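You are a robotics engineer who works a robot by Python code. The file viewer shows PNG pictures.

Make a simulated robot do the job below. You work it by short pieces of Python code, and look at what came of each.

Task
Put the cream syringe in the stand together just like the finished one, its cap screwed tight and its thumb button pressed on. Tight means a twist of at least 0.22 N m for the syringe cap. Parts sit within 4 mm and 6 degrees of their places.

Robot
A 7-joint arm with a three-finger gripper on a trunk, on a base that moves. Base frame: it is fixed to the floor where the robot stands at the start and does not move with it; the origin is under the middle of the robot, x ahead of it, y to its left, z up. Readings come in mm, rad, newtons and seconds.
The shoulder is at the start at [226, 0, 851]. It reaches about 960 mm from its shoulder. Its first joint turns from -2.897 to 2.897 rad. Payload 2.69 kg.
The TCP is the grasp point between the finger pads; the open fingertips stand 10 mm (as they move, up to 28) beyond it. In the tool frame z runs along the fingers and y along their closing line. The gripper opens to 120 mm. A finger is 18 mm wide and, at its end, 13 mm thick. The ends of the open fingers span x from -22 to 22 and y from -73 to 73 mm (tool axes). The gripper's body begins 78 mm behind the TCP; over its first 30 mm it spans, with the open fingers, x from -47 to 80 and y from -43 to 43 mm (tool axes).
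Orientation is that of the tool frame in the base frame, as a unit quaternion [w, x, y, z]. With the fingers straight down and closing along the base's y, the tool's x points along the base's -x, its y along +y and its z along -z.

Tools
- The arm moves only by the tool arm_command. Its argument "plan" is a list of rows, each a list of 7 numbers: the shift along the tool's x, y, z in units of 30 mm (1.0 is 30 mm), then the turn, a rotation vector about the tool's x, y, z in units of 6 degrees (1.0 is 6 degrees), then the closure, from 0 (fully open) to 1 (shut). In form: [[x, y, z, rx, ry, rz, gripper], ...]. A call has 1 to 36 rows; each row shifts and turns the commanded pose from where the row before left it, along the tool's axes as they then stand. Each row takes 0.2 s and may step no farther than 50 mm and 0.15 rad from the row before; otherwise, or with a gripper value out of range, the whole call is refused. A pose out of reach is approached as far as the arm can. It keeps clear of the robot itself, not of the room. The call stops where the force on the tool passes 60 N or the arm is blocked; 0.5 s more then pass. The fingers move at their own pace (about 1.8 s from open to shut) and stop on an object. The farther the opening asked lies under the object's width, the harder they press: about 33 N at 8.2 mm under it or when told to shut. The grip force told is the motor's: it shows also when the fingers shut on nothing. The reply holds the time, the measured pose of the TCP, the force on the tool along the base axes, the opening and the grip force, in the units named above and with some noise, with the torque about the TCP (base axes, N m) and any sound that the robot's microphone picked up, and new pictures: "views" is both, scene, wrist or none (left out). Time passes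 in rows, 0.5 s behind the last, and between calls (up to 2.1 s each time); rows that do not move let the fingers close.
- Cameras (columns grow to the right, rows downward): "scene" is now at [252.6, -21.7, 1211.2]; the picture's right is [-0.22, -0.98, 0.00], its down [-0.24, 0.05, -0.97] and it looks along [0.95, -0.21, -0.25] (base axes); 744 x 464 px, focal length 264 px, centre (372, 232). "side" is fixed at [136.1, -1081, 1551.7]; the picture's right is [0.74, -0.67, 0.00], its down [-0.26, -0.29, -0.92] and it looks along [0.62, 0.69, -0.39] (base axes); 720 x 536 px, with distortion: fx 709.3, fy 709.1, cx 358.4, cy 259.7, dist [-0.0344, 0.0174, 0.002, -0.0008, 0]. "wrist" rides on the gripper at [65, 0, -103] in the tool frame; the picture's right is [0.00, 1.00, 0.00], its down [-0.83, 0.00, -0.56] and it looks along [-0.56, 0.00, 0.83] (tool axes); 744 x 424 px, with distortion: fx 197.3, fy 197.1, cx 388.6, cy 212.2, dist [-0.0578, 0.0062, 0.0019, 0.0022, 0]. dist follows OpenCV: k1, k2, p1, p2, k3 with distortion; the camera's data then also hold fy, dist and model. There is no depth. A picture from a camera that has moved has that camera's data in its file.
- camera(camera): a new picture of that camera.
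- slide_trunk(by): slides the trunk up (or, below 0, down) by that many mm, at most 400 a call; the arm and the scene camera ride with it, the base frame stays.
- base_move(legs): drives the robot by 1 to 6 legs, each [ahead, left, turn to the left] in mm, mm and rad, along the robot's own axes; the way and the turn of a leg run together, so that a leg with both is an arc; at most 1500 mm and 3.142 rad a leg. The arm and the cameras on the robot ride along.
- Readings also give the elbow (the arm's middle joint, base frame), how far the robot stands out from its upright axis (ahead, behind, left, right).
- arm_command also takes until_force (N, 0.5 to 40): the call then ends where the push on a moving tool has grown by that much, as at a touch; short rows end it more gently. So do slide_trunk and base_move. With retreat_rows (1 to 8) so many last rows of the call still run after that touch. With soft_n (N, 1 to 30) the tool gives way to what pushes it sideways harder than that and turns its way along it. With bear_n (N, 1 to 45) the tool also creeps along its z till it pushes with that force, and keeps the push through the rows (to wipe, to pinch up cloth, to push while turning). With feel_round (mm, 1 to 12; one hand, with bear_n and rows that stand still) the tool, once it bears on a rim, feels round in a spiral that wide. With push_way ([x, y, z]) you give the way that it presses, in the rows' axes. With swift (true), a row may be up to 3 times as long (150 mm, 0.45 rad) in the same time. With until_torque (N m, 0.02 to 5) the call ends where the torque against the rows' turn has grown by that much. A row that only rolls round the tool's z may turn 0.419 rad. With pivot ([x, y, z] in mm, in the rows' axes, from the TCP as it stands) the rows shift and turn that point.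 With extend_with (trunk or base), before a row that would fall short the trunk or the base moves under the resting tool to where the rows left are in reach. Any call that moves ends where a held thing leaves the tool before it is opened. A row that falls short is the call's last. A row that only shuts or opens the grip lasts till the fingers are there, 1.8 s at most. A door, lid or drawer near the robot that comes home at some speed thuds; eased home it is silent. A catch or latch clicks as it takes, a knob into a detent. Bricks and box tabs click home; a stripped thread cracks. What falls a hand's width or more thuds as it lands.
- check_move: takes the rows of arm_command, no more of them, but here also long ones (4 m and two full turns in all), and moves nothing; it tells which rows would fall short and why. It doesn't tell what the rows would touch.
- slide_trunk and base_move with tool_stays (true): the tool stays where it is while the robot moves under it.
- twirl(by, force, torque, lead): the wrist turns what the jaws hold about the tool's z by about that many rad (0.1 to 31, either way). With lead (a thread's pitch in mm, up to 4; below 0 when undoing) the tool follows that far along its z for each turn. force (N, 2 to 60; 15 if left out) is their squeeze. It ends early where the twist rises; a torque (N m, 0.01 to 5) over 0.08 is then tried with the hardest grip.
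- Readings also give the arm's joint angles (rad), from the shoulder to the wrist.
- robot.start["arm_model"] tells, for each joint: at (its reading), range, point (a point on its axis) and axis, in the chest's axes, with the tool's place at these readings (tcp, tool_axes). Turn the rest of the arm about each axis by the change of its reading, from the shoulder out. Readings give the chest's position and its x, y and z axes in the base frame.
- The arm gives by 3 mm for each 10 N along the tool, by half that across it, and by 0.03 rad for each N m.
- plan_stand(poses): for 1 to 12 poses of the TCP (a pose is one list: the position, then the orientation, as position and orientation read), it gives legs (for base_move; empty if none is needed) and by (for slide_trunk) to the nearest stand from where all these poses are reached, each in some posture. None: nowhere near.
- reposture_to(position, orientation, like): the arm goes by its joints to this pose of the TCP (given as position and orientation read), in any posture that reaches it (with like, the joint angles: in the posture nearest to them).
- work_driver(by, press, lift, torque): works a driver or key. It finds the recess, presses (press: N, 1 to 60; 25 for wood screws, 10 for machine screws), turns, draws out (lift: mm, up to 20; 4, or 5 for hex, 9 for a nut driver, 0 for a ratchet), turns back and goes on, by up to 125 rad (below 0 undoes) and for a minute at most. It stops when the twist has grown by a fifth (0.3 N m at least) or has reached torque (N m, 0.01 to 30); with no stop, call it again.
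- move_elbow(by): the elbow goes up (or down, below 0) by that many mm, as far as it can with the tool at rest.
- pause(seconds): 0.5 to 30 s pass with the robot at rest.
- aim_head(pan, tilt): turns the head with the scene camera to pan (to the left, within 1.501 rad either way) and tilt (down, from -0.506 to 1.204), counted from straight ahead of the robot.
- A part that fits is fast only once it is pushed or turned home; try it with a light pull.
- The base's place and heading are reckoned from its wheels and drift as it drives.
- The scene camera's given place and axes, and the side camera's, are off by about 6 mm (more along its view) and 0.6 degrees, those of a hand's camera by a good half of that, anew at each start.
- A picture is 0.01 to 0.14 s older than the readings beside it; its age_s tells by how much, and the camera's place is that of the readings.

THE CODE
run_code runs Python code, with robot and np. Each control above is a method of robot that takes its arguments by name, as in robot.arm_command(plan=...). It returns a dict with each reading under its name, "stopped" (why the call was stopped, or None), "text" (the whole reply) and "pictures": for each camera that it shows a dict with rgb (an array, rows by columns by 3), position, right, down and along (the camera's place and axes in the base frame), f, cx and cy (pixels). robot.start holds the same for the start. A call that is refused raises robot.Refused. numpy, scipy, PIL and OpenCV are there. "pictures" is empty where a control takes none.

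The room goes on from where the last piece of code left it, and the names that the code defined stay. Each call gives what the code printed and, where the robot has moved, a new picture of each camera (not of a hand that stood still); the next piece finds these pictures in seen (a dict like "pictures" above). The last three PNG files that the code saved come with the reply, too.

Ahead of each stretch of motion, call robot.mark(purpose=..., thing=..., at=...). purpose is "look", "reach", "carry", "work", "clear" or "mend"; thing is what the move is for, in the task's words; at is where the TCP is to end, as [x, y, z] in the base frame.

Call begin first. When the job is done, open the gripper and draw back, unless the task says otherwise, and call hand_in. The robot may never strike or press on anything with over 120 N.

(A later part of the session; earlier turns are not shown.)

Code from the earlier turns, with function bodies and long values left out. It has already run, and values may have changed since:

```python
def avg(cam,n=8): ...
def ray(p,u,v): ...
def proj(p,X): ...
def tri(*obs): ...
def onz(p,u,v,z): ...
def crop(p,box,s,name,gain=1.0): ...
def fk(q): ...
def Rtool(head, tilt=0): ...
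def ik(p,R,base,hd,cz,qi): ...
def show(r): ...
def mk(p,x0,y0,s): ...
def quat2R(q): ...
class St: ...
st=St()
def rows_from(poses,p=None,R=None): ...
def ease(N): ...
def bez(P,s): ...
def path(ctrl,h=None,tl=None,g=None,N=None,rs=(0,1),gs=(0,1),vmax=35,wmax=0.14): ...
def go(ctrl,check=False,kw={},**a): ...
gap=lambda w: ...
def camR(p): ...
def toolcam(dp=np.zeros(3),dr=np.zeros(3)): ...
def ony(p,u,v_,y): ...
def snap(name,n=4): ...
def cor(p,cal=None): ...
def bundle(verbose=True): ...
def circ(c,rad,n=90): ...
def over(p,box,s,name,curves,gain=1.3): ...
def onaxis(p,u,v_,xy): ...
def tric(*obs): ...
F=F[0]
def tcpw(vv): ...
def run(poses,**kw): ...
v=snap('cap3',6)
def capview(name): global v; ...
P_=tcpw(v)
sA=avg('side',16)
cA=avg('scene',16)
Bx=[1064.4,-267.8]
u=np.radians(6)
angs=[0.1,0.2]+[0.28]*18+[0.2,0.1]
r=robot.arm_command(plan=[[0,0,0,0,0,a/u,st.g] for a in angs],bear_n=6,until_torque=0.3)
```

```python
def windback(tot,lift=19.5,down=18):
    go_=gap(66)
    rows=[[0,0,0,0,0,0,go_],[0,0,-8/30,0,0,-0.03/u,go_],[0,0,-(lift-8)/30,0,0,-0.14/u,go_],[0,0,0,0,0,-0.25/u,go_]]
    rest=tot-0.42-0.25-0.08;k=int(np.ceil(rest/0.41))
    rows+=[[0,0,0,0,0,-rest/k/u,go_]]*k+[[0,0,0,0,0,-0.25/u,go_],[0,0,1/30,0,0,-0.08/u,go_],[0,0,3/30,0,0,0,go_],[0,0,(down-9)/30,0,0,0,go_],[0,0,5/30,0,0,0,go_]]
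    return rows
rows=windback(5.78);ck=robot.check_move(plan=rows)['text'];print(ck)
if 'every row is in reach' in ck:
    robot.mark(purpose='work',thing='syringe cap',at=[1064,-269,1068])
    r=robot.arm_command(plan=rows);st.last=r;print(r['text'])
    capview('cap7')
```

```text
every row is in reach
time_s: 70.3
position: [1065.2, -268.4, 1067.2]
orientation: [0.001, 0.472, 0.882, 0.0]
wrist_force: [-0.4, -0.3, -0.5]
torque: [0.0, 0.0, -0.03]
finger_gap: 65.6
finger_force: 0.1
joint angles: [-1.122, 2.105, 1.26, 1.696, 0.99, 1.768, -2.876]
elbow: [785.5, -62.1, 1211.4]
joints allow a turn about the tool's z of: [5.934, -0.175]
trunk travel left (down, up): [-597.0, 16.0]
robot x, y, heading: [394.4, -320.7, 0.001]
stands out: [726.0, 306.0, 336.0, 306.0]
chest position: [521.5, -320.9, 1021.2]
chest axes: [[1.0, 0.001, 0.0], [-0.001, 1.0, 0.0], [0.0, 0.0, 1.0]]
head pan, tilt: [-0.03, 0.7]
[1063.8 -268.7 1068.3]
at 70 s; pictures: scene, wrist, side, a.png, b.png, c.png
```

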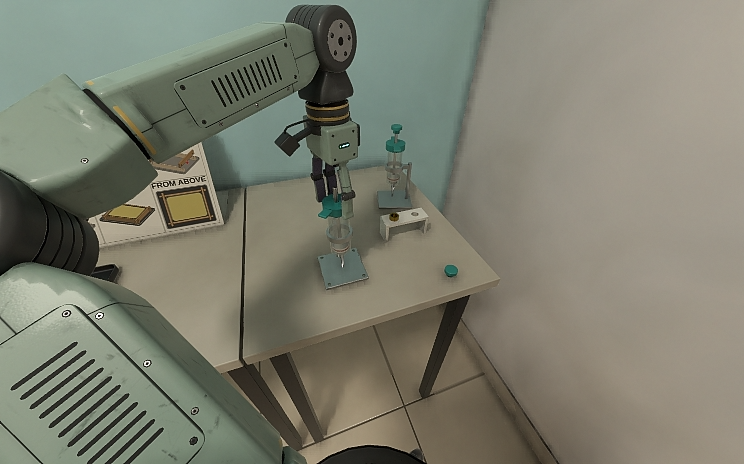

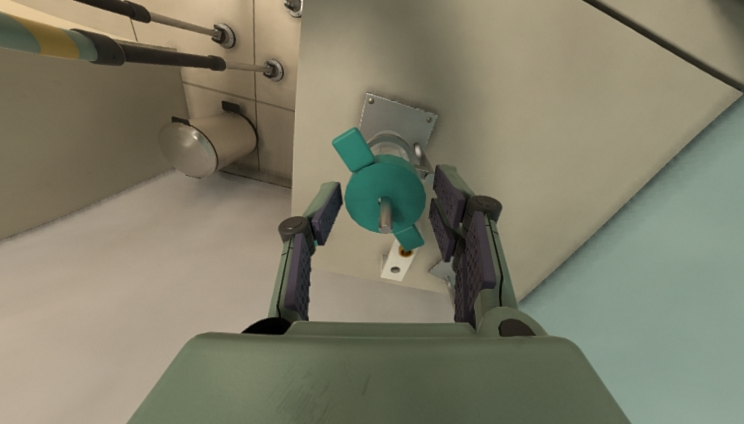

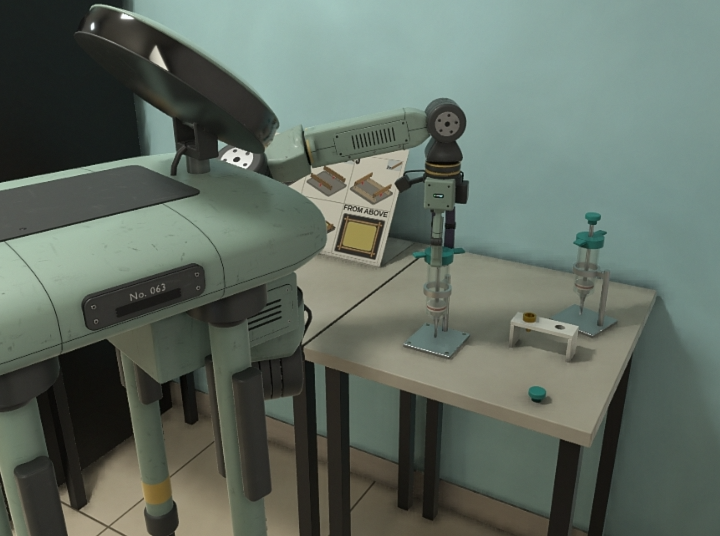

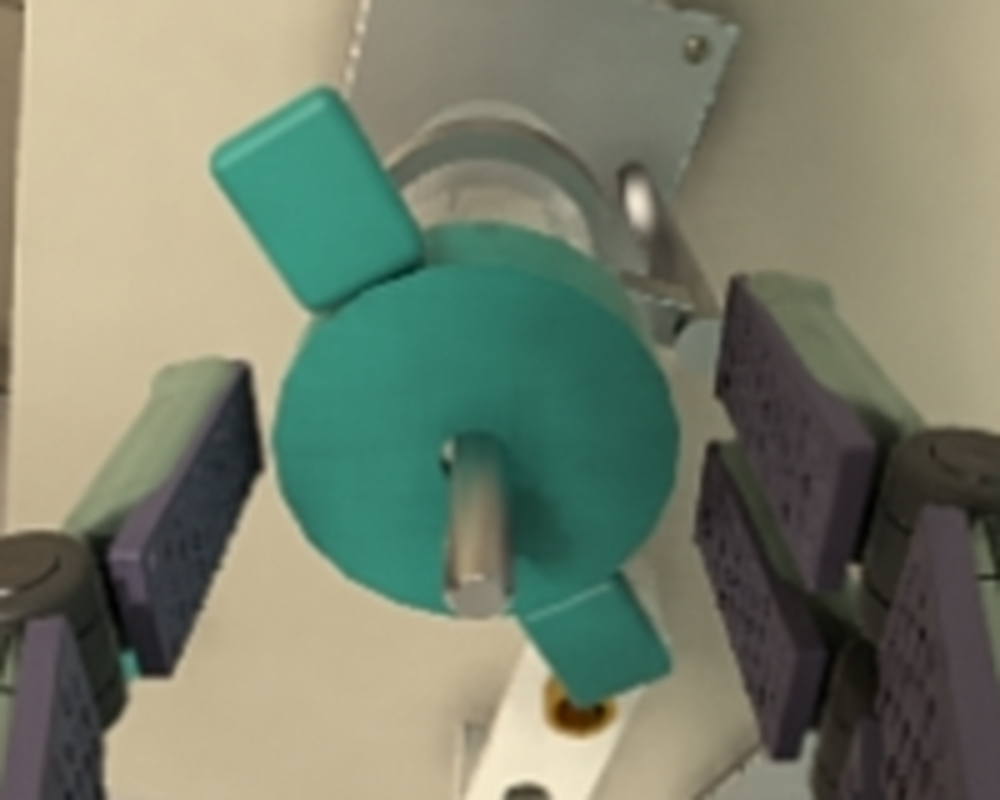

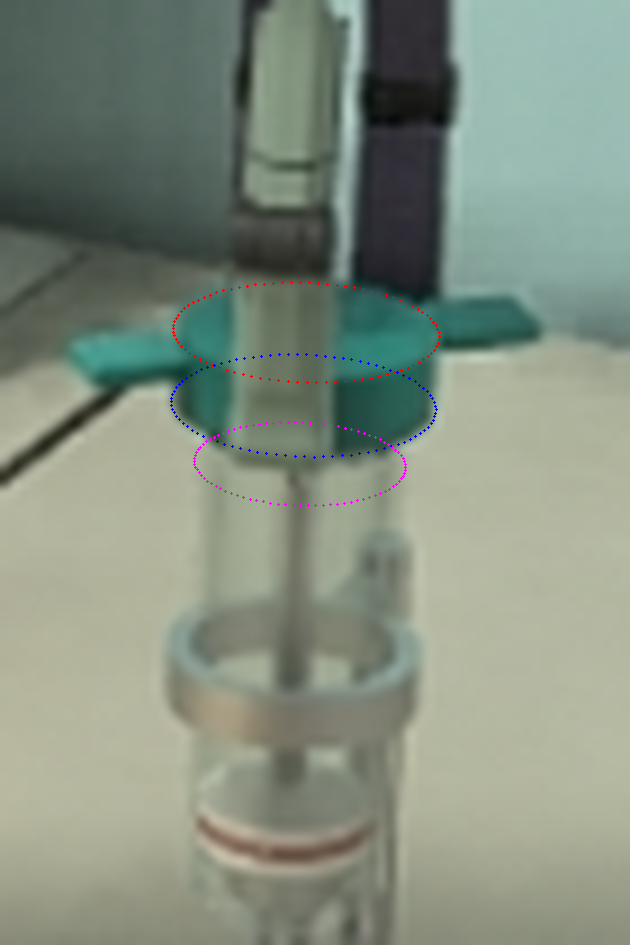

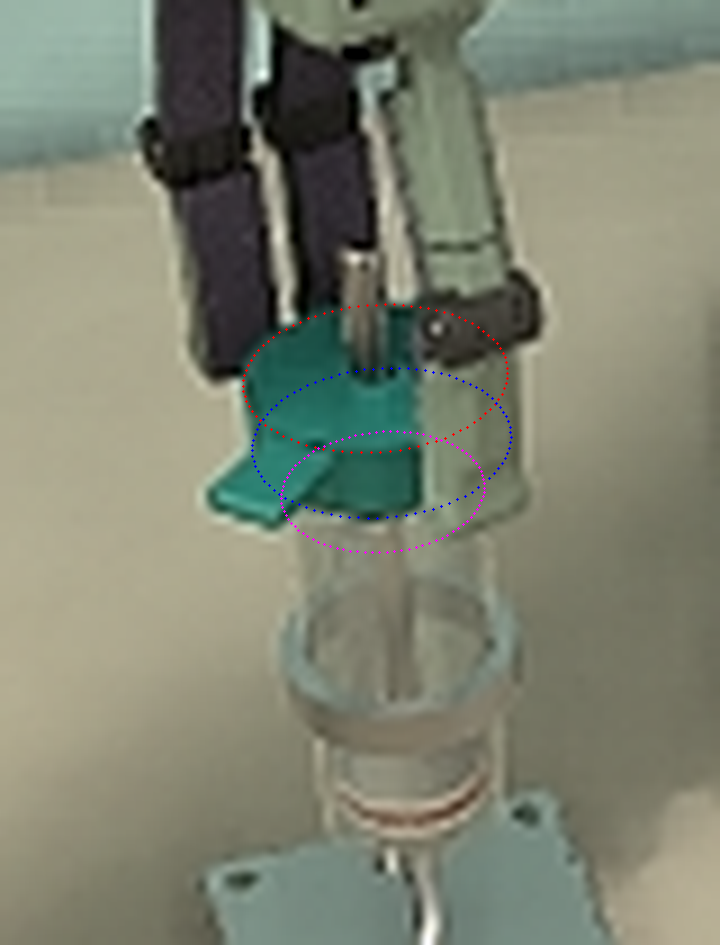

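```python
r=robot.arm_command(plan=[[-0.3/30,-1.3/30,0,0,0,0,gap(58)],[0,0,0,0,0,0,st.g]]);show(r)
angs=[0.1]+[0.21]*26+[0.14,0.08];print(sum(angs))
r=robot.arm_command(plan=[[0,0,0,0,0,a/u,st.g] for a in angs],bear_n=5,until_torque=0.14);st.last=r;print(r['text'])
capview('cap8')
```

```text
{'stopped': None, 'time_s': 71.1, 'position': [1064.8, -269.6, 1067.1], 'orientation': [0.001, 0.473, 0.881, 0.001], 'wrist_force': [-0.4, 0.3, -0.1], 'torque': [-0.04, -0.01, -0.05], 'finger_gap': 53.9, 'finger_force': 32.0, 'joint angles': [-1.124, 2.107, 1.258, 1.7, 0.988, 1.766, -2.878]}
5.78
time_s: 77.3
position: [1064.0, -270.6, 1064.0]
orientation: [0.001, 0.234, 0.972, 0.0]
wrist_force: [0.6, 2.4, 4.8]
torque: [0.33, 0.07, 0.05]
finger_gap: 53.9
finger_force: 33.4
joint angles: [-0.991, 1.827, 1.047, 1.703, 1.211, 2.032, 2.747]
elbow: [834.7, -50.4, 1132.2]
joints allow a turn about the tool's z of: [0.175, -5.934]
trunk travel left (down, up): [-597.0, 16.0]
robot x, y, heading: [394.3, -320.7, 0.001]
stands out: [721.0, 306.0, 341.0, 306.0]
chest position: [521.3, -320.8, 1021.2]
chest axes: [[1.0, 0.0011, 0.0002], [-0.0011, 1.0, -0.0001], [-0.0002, 0.0001, 1.0]]
head pan, tilt: [-0.03, 0.7]
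[1064.9 -267.4 1065.4]
at 77 s; pictures: scene, wrist, side, a.png, b.png, c.png
```

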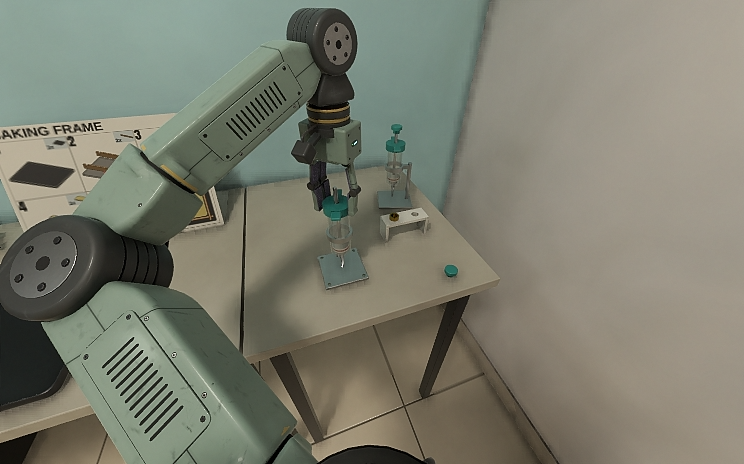

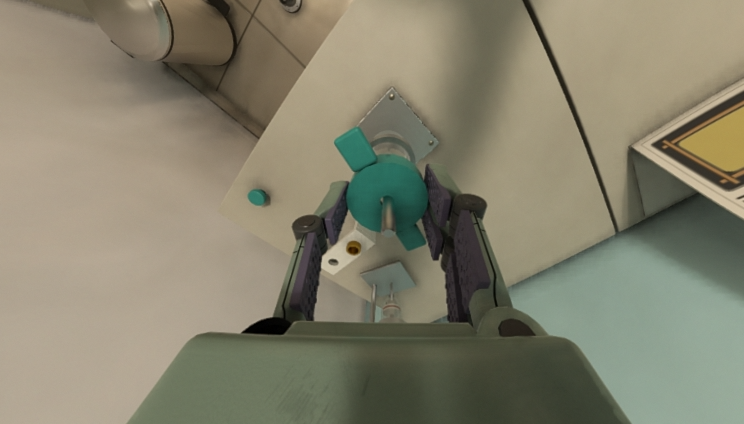

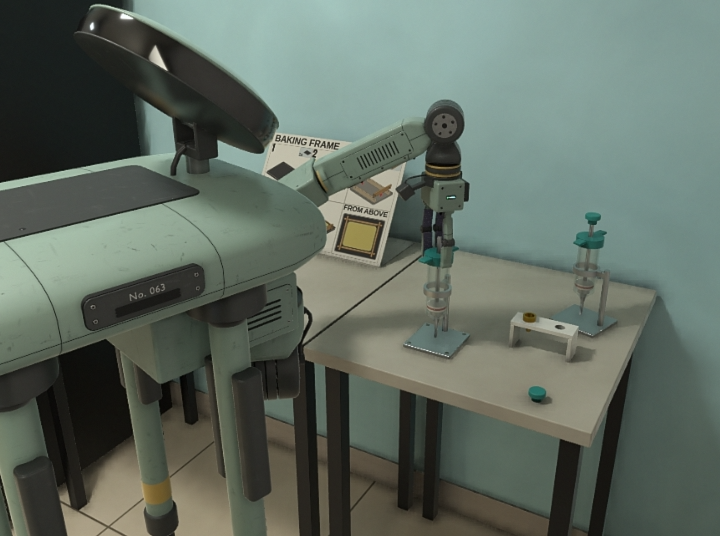

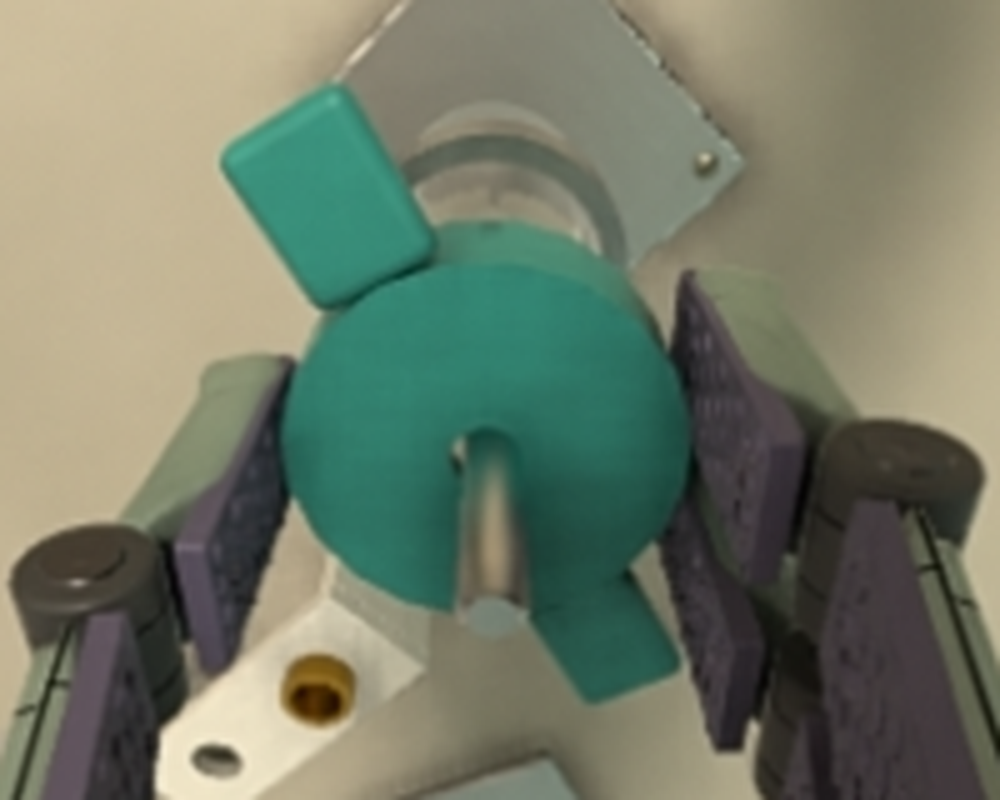

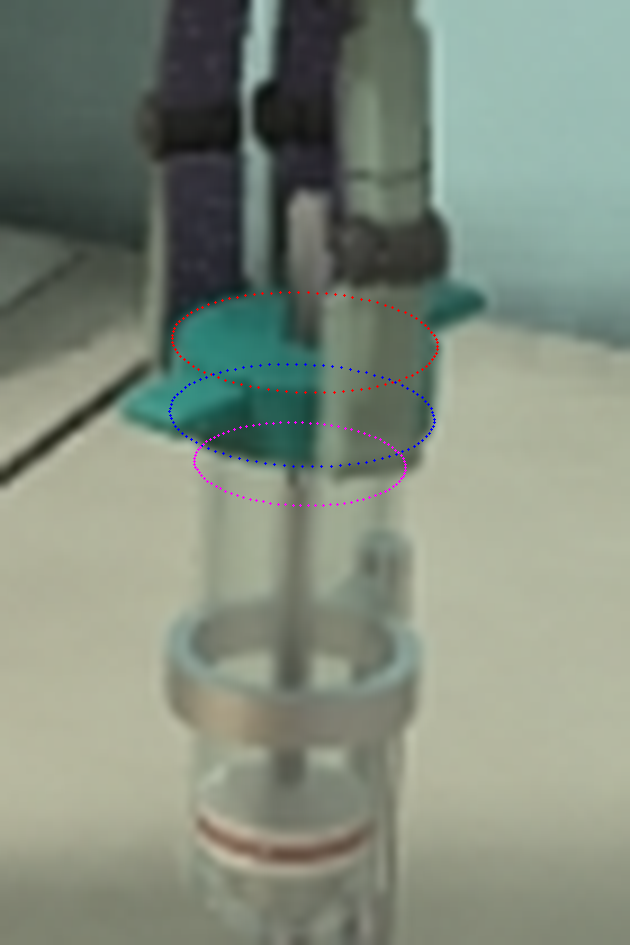

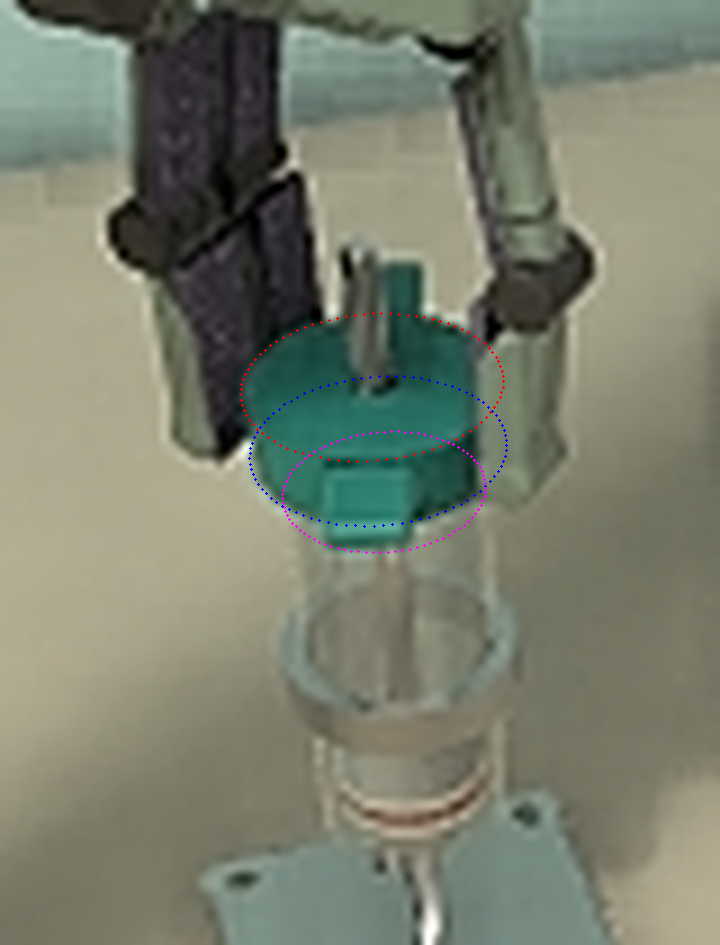

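```python
rows=windback(4.13,lift=20,down=18);ck=robot.check_move(plan=rows)['text'];print(ck)
if 'every row is in reach' in ck:
    robot.mark(purpose='work',thing='syringe cap',at=[1064,-269,1064])
    r=robot.arm_command(plan=rows);st.last=r;print(r['text'])
    v=snap('cap9',3);print(tcpw(v));crop(v['w'],(290,110,490,270),5,'a.png',1.2)
```

```text
every row is in reach
time_s: 81.8
position: [1064.3, -269.5, 1064.4]
orientation: [0.002, 0.967, 0.253, 0.0]
wrist_force: [0.1, -0.3, -0.1]
torque: [-0.01, 0.03, 0.0]
finger_gap: 65.7
finger_force: 0.0
joint angles: [-1.096, 2.03, 1.206, 1.707, 1.045, 1.826, -1.279]
elbow: [795.7, -53.6, 1190.7]
joints allow a turn about the tool's z of: [4.363, -1.745]
trunk travel left (down, up): [-597.0, 16.0]
robot x, y, heading: [394.4, -320.7, 0.001]
stands out: [750.0, 306.0, 341.0, 306.0]
chest position: [521.5, -320.9, 1020.9]
chest axes: [[1.0, 0.001, 0.0], [-0.001, 1.0, 0.0], [0.0, 0.0, 1.0]]
head pan, tilt: [-0.03, 0.7]
[1061.8 -270.  1065.1]
at 82 s; pictures: scene, wrist, side, a.png
```

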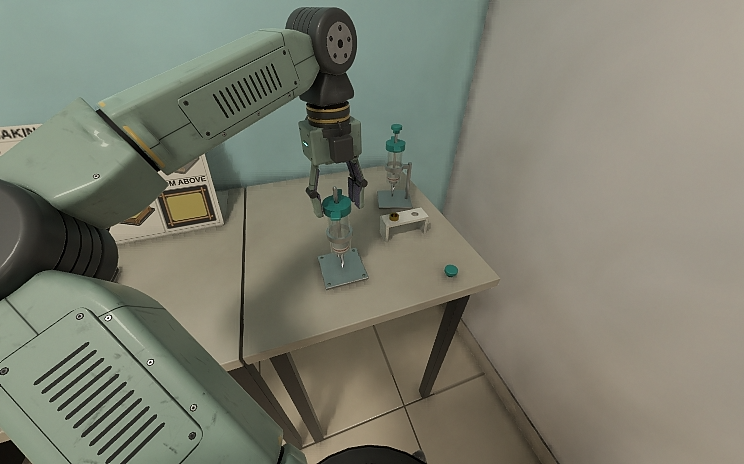

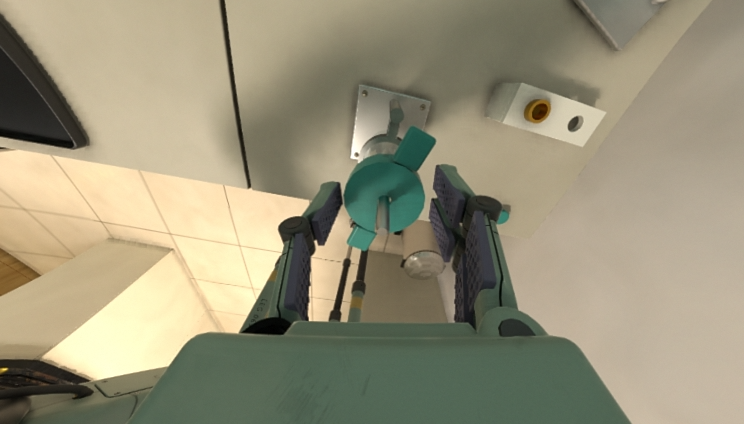

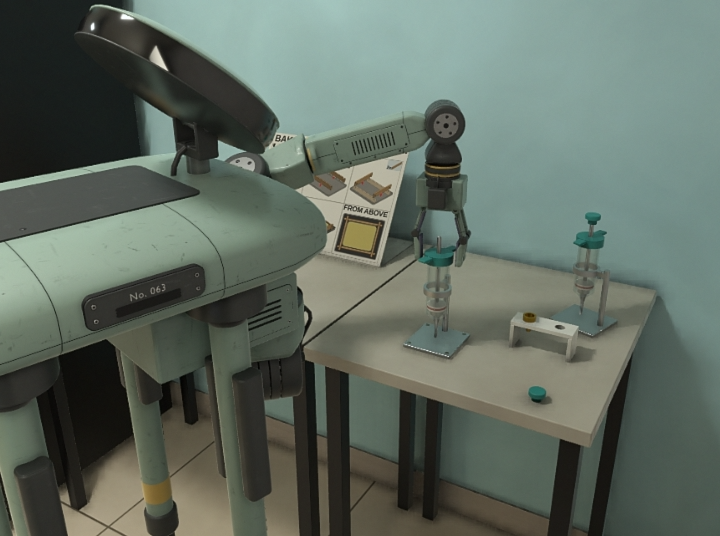

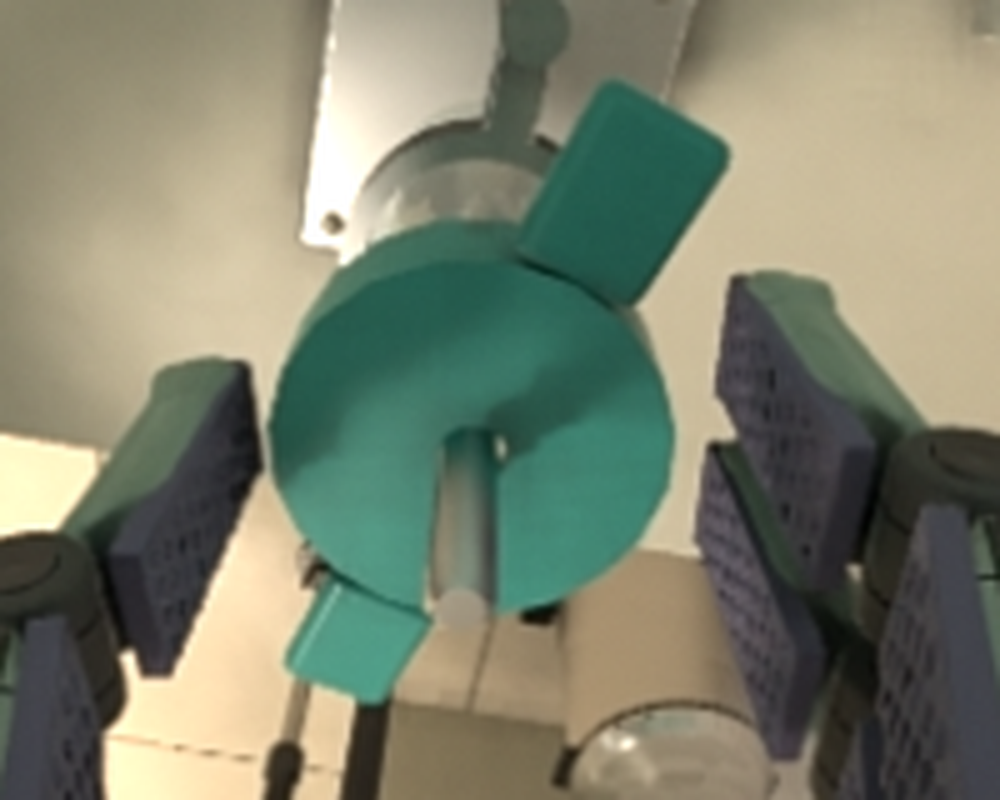

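```python
r=robot.arm_command(plan=[[0.2/30,-1.9/30,0,0,0,0,gap(60)],[0,0,0,0,0,0,st.g]]);show(r)
angs=[0.08]+[0.14]*28+[0.08,0.06];print(sum(angs))
r=robot.arm_command(plan=[[0,0,0,0,0,a/u,st.g] for a in angs],bear_n=5,until_torque=0.16);st.last=r;print(r['text'])
capview('cap10')
```

```text
{'stopped': None, 'time_s': 82.8, 'position': [1063.5, -270.4, 1065.1], 'orientation': [0.001, 0.968, 0.252, -0.001], 'wrist_force': [-0.9, 1.2, 0.3], 'torque': [0.01, 0.01, -0.06], 'finger_gap': 54.5, 'finger_force': 32.8, 'joint angles': [-1.101, 2.03, 1.204, 1.709, 1.045, 1.827, -1.276]}
4.140000000000001
time_s: 89.4
position: [1065.6, -270.1, 1062.9]
orientation: [0.003, 0.239, 0.971, -0.002]
wrist_force: [6.3, 0.3, 4.4]
torque: [0.0, -0.16, 0.05]
finger_gap: 53.8
finger_force: 32.4
joint angles: [-0.995, 1.822, 1.047, 1.709, 1.211, 2.026, 2.759]
elbow: [833.3, -48.5, 1126.3]
joints allow a turn about the tool's z of: [0.175, -5.934]
trunk travel left (down, up): [-597.0, 16.0]
robot x, y, heading: [394.4, -320.7, 0.001]
stands out: [721.0, 306.0, 342.0, 306.0]
chest position: [521.6, -320.9, 1020.8]
chest axes: [[1.0, 0.001, -0.0002], [-0.001, 1.0, 0.0], [0.0002, 0.0, 1.0]]
head pan, tilt: [-0.03, 0.7]
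[1064.  -269.2 1063.7]
at 89 s; pictures: scene, wrist, side, a.png, b.png, c.png
```

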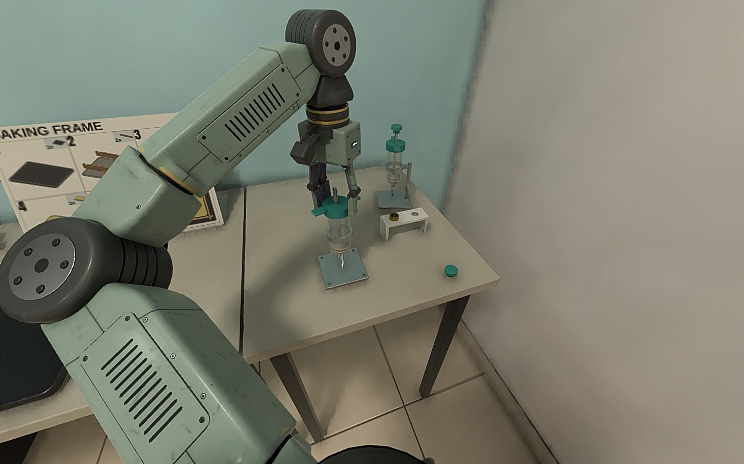

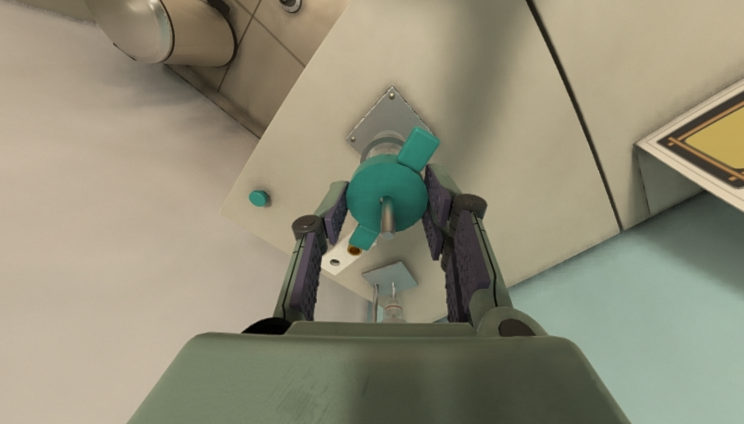

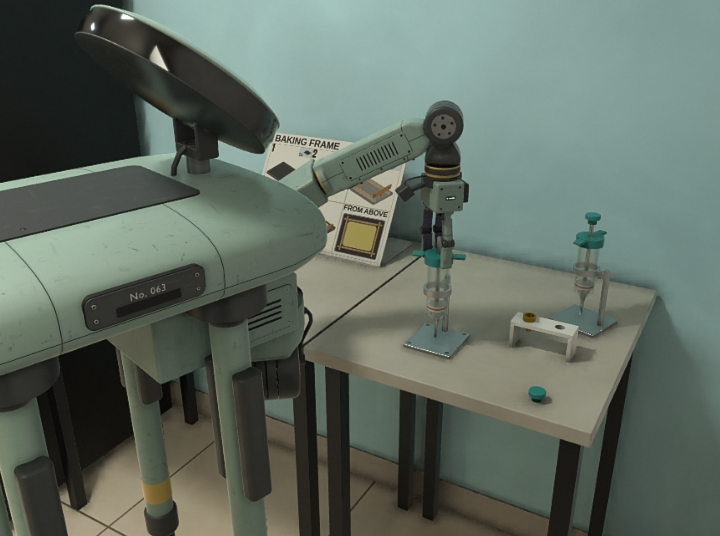

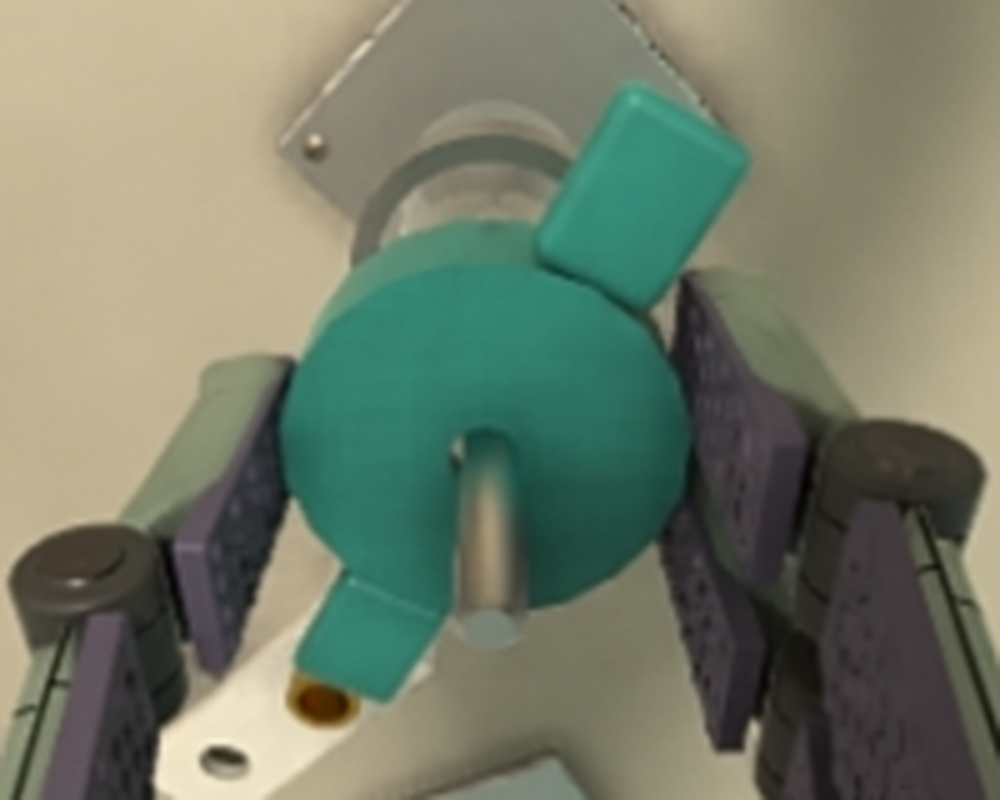

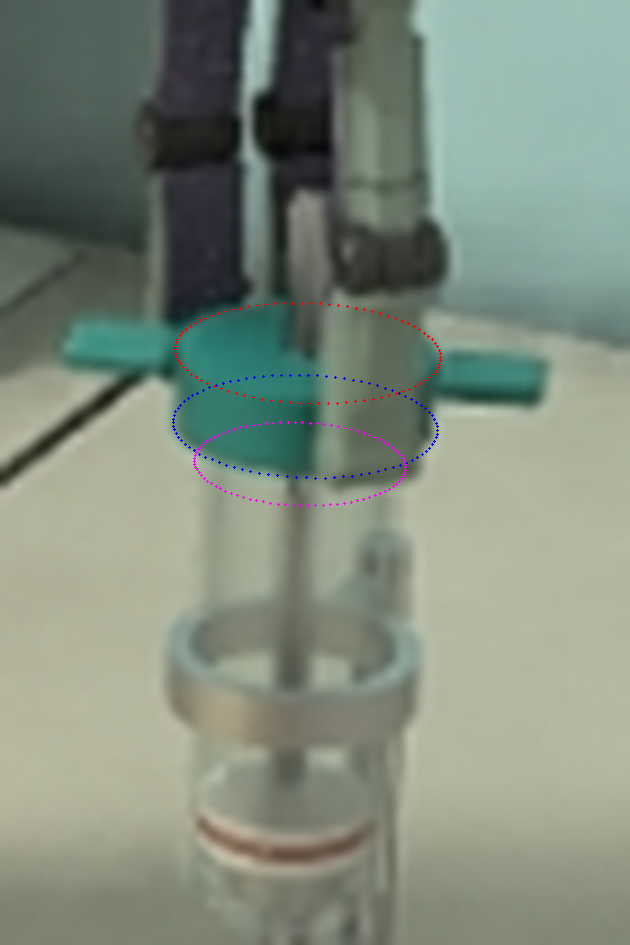

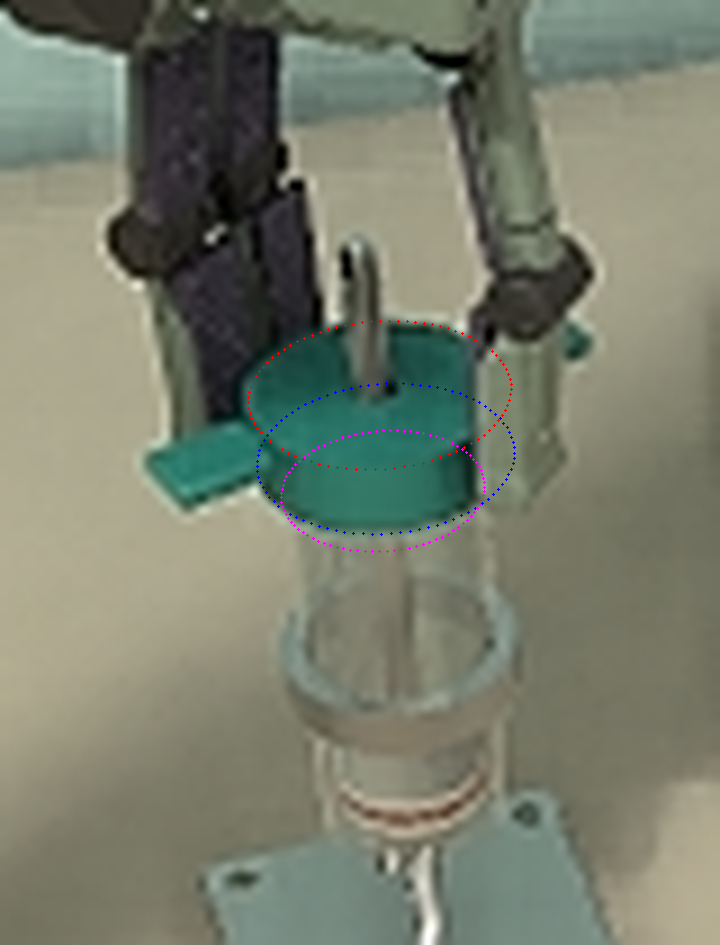

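```python
rows=windback(5.5,lift=20,down=18.5);ck=robot.check_move(plan=rows)['text'];print(ck)
if 'every row is in reach' in ck:
    robot.mark(purpose='work',thing='syringe cap',at=[1064,-269,1062])
    r=robot.arm_command(plan=rows);st.last=r;print(r['text'])
    v=snap('cap11',3);print(tcpw(v));crop(v['w'],(290,110,490,270),5,'a.png',1.2)
```

```text
every row is in reach
time_s: 94.1
position: [1063.1, -268.9, 1062.7]
orientation: [-0.001, 0.592, 0.806, -0.002]
wrist_force: [0.2, -0.3, 1.0]
torque: [0.02, 0.0, -0.01]
finger_gap: 65.7
finger_force: 0.0
joint angles: [-1.124, 2.091, 1.258, 1.71, 0.997, 1.768, -2.602]
elbow: [784.4, -59.3, 1209.7]
joints allow a turn about the tool's z of: [5.585, -0.349]
trunk travel left (down, up): [-597.0, 16.0]
robot x, y, heading: [394.4, -320.7, 0.001]
stands out: [726.0, 306.0, 339.0, 306.0]
chest position: [521.5, -320.9, 1020.9]
chest axes: [[1.0, 0.001, 0.0], [-0.001, 1.0, 0.0], [0.0, 0.0, 1.0]]
head pan, tilt: [-0.03, 0.7]
[1063.7 -269.  1062.5]
at 94 s; pictures: scene, wrist, side, a.png
```

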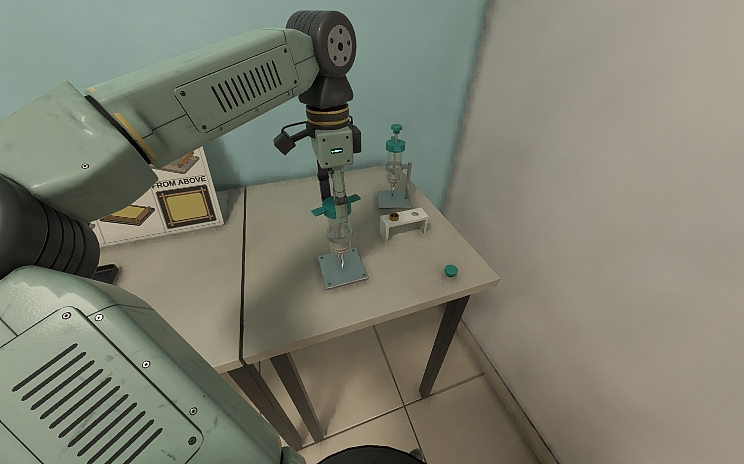

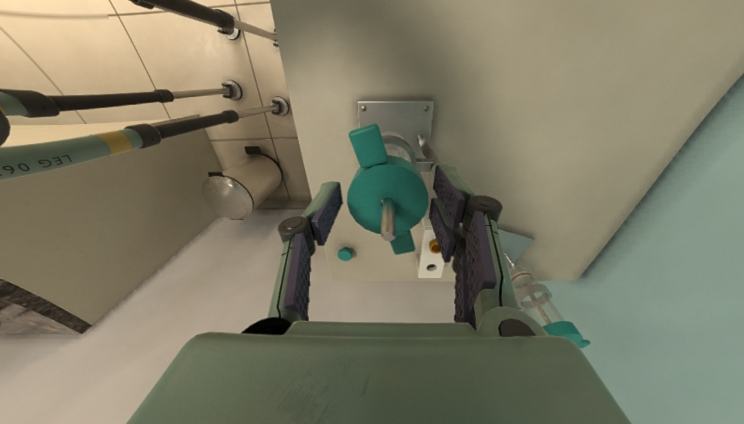

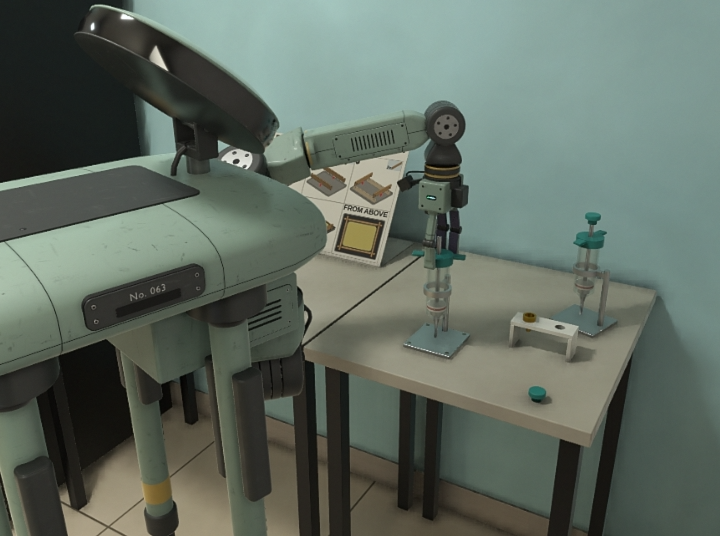

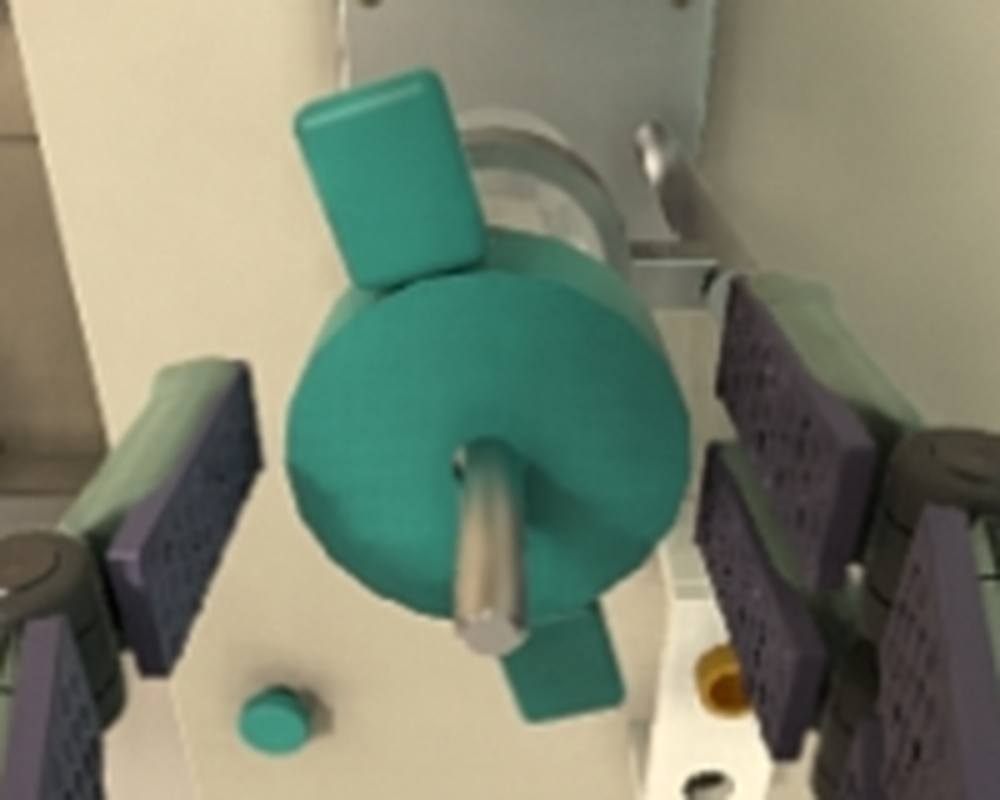

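```python
r=robot.arm_command(plan=[[-1.0/30,0.3/30,0,0,0,0,gap(60)],[0,0,0,0,0,0,st.g]]);show(r)
angs=[0.08]+[0.14]*34+[0.08];print(sum(angs))
r=robot.arm_command(plan=[[0,0,0,0,0,a/u,st.g] for a in angs],bear_n=5,until_torque=0.2);st.last=r;print(r['text'])
capview('cap12')
```

```text
{'stopped': None, 'time_s': 95.0, 'position': [1064.6, -269.5, 1062.5], 'orientation': [0.0, 0.591, 0.807, -0.003], 'wrist_force': [0.7, 0.2, -0.3], 'torque': [0.02, 0.01, 0.03], 'finger_gap': 53.6, 'finger_force': 32.8, 'joint angles': [-1.121, 2.093, 1.26, 1.707, 0.997, 1.766, -2.602]}
4.920000000000001
time_s: 100.2
position: [1063.0, -268.2, 1061.6]
orientation: [-0.002, 0.83, -0.557, -0.001]
wrist_force: [-0.5, 2.1, 0.1]
torque: [0.05, -0.02, -0.32]
finger_gap: 53.6
finger_force: 33.4
joint angles: [-1.002, 1.827, 1.054, 1.716, 1.211, 2.025, 0.318]
elbow: [830.8, -48.9, 1127.6]
joints allow a turn about the tool's z of: [2.618, -3.491]
trunk travel left (down, up): [-597.0, 16.0]
robot x, y, heading: [394.4, -320.8, -0.001]
stands out: [720.0, 306.0, 343.0, 306.0]
chest position: [521.5, -320.9, 1020.8]
chest axes: [[1.0, 0.0007, 0.0001], [-0.0007, 1.0, -0.0002], [-0.0001, 0.0002, 1.0]]
head pan, tilt: [-0.03, 0.7]
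stopped in row 24: the torque grew by the amount asked; the commanded pose is now the measured one
[1063.  -266.9 1061.1]
at 100 s; pictures: scene, wrist, side, a.png, b.png, c.png
```

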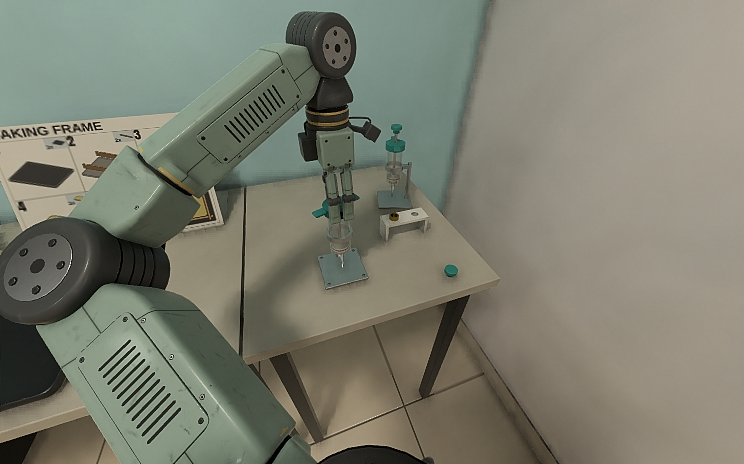

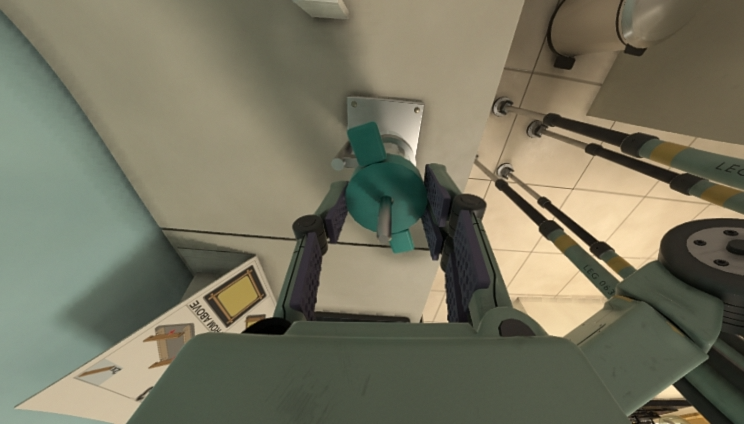

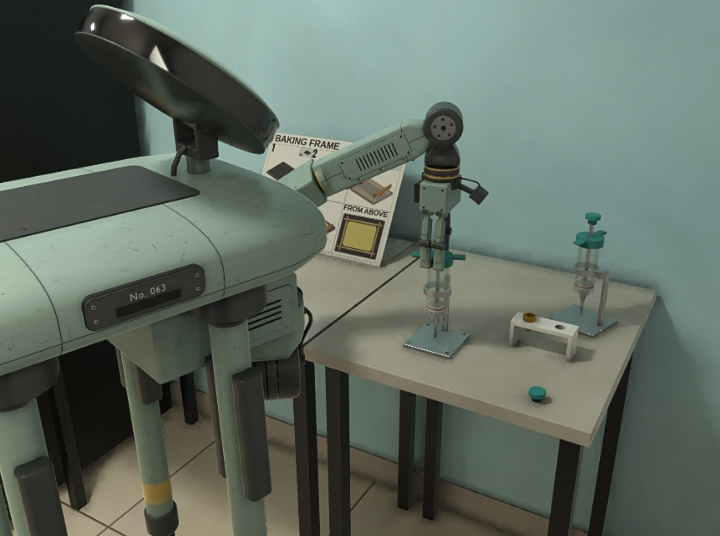

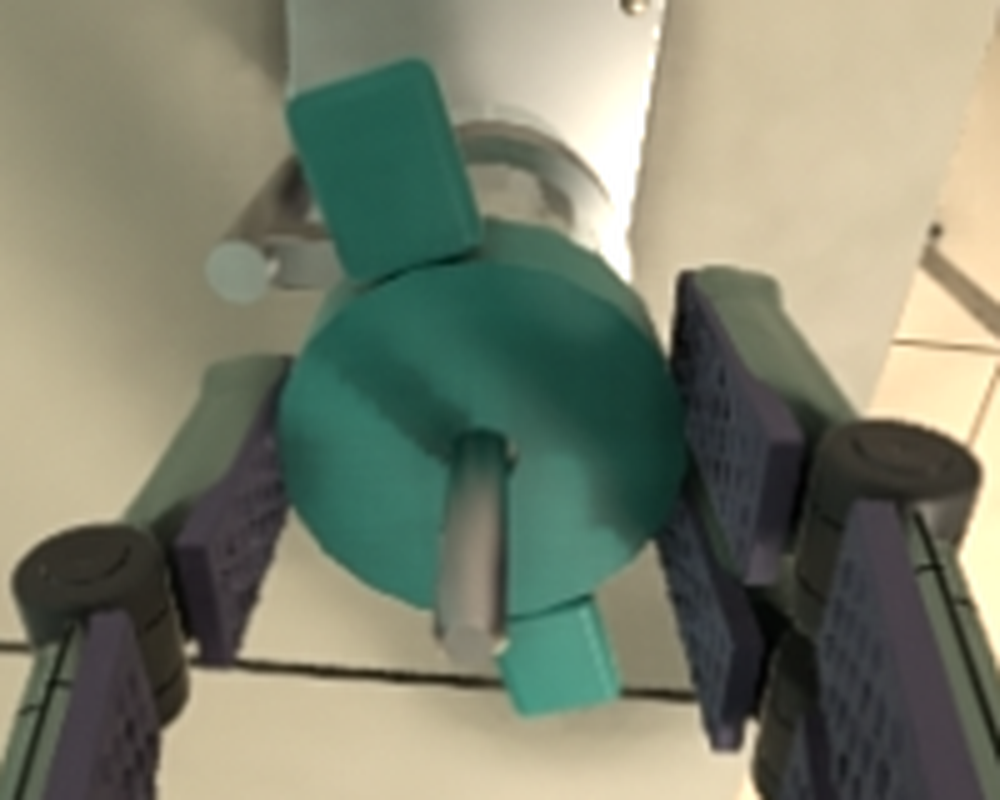

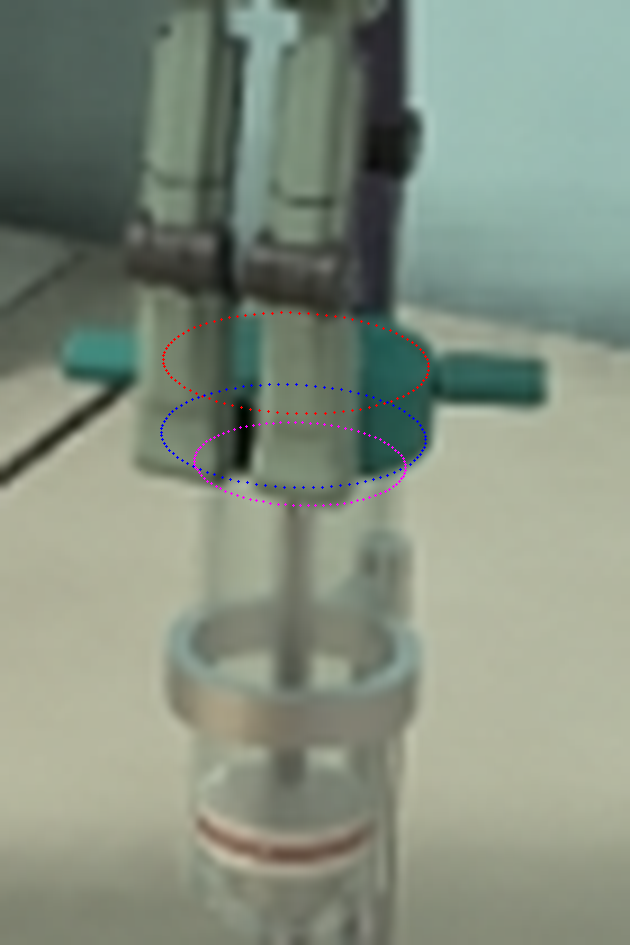

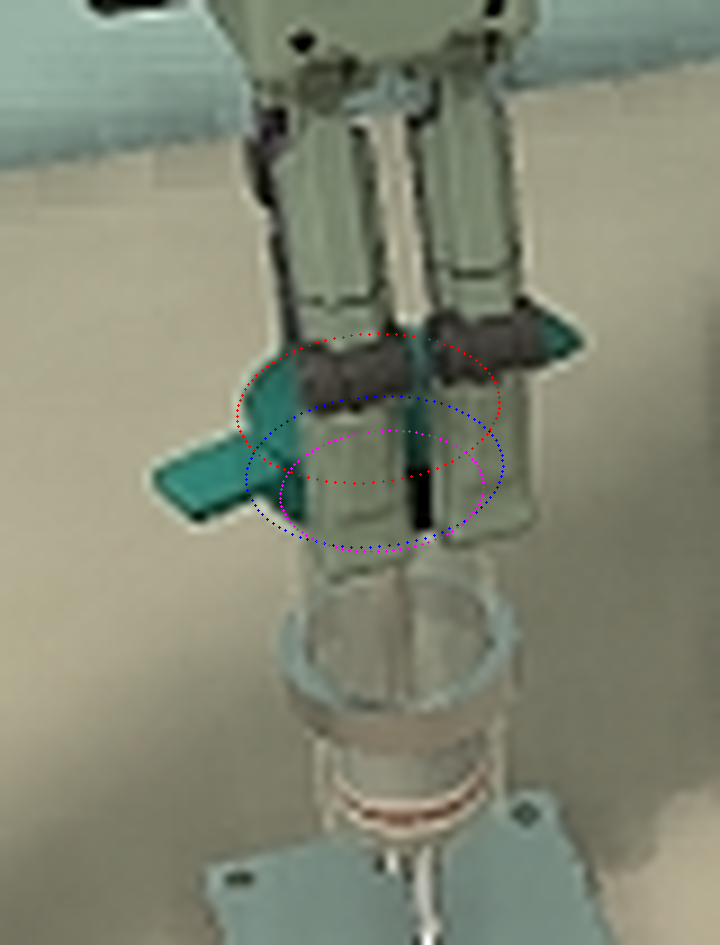

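```python
robot.mark(purpose='work',thing='syringe cap',at=[1064,-268,1061.5])
for i in range(5):
    a=0.03 if i==0 else 0.015
    r=robot.arm_command(plan=[[0,0,0,0,0,a/2/u,st.g]]*2);st.last=r;show(r)
    if 'sound' in r['text'] or 'heard' in r['text']: print(r['text'])
    if r['torque'][2]>0.33: break
```

```text
{'stopped': None, 'time_s': 100.9, 'position': [1063.0, -268.2, 1061.6], 'orientation': [-0.003, 0.827, -0.562, 0.0], 'wrist_force': [0.1, 0.4, 0.3], 'torque': [0.01, -0.02, 0.26], 'finger_gap': 53.6, 'finger_force': 33.2, 'joint angles': [-1.023, 1.862, 1.084, 1.716, 1.183, 1.988, 0.347]}
{'stopped': None, 'time_s': 101.7, 'position': [1063.1, -268.2, 1061.5], 'orientation': [-0.003, 0.822, -0.569, 0.0], 'wrist_force': [-1.0, 0.2, -0.5], 'torque': [0.01, -0.02, 0.3], 'finger_gap': 53.6, 'finger_force': 32.9, 'joint angles': [-1.049, 1.916, 1.126, 1.714, 1.141, 1.934, 0.387]}
{'stopped': None, 'time_s': 102.5, 'position': [1063.1, -268.2, 1061.5], 'orientation': [-0.002, 0.819, -0.574, 0.0], 'wrist_force': [-2.9, -0.2, 0.7], 'torque': [0.04, 0.03, 0.31], 'finger_gap': 53.6, 'finger_force': 32.9, 'joint angles': [-1.073, 1.962, 1.166, 1.717, 1.107, 1.883, 0.426]}
{'stopped': None, 'time_s': 103.1, 'position': [1063.1, -268.2, 1061.5], 'orientation': [-0.002, 0.816, -0.579, -0.001], 'wrist_force': [-3.2, -0.6, 0.6], 'torque': [0.01, 0.04, 0.37], 'finger_gap': 53.6, 'finger_force': 32.8, 'joint angles': [-1.073, 1.96, 1.164, 1.717, 1.107, 1.885, 0.436]}
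at 103 s; pictures: scene, wrist, side
```

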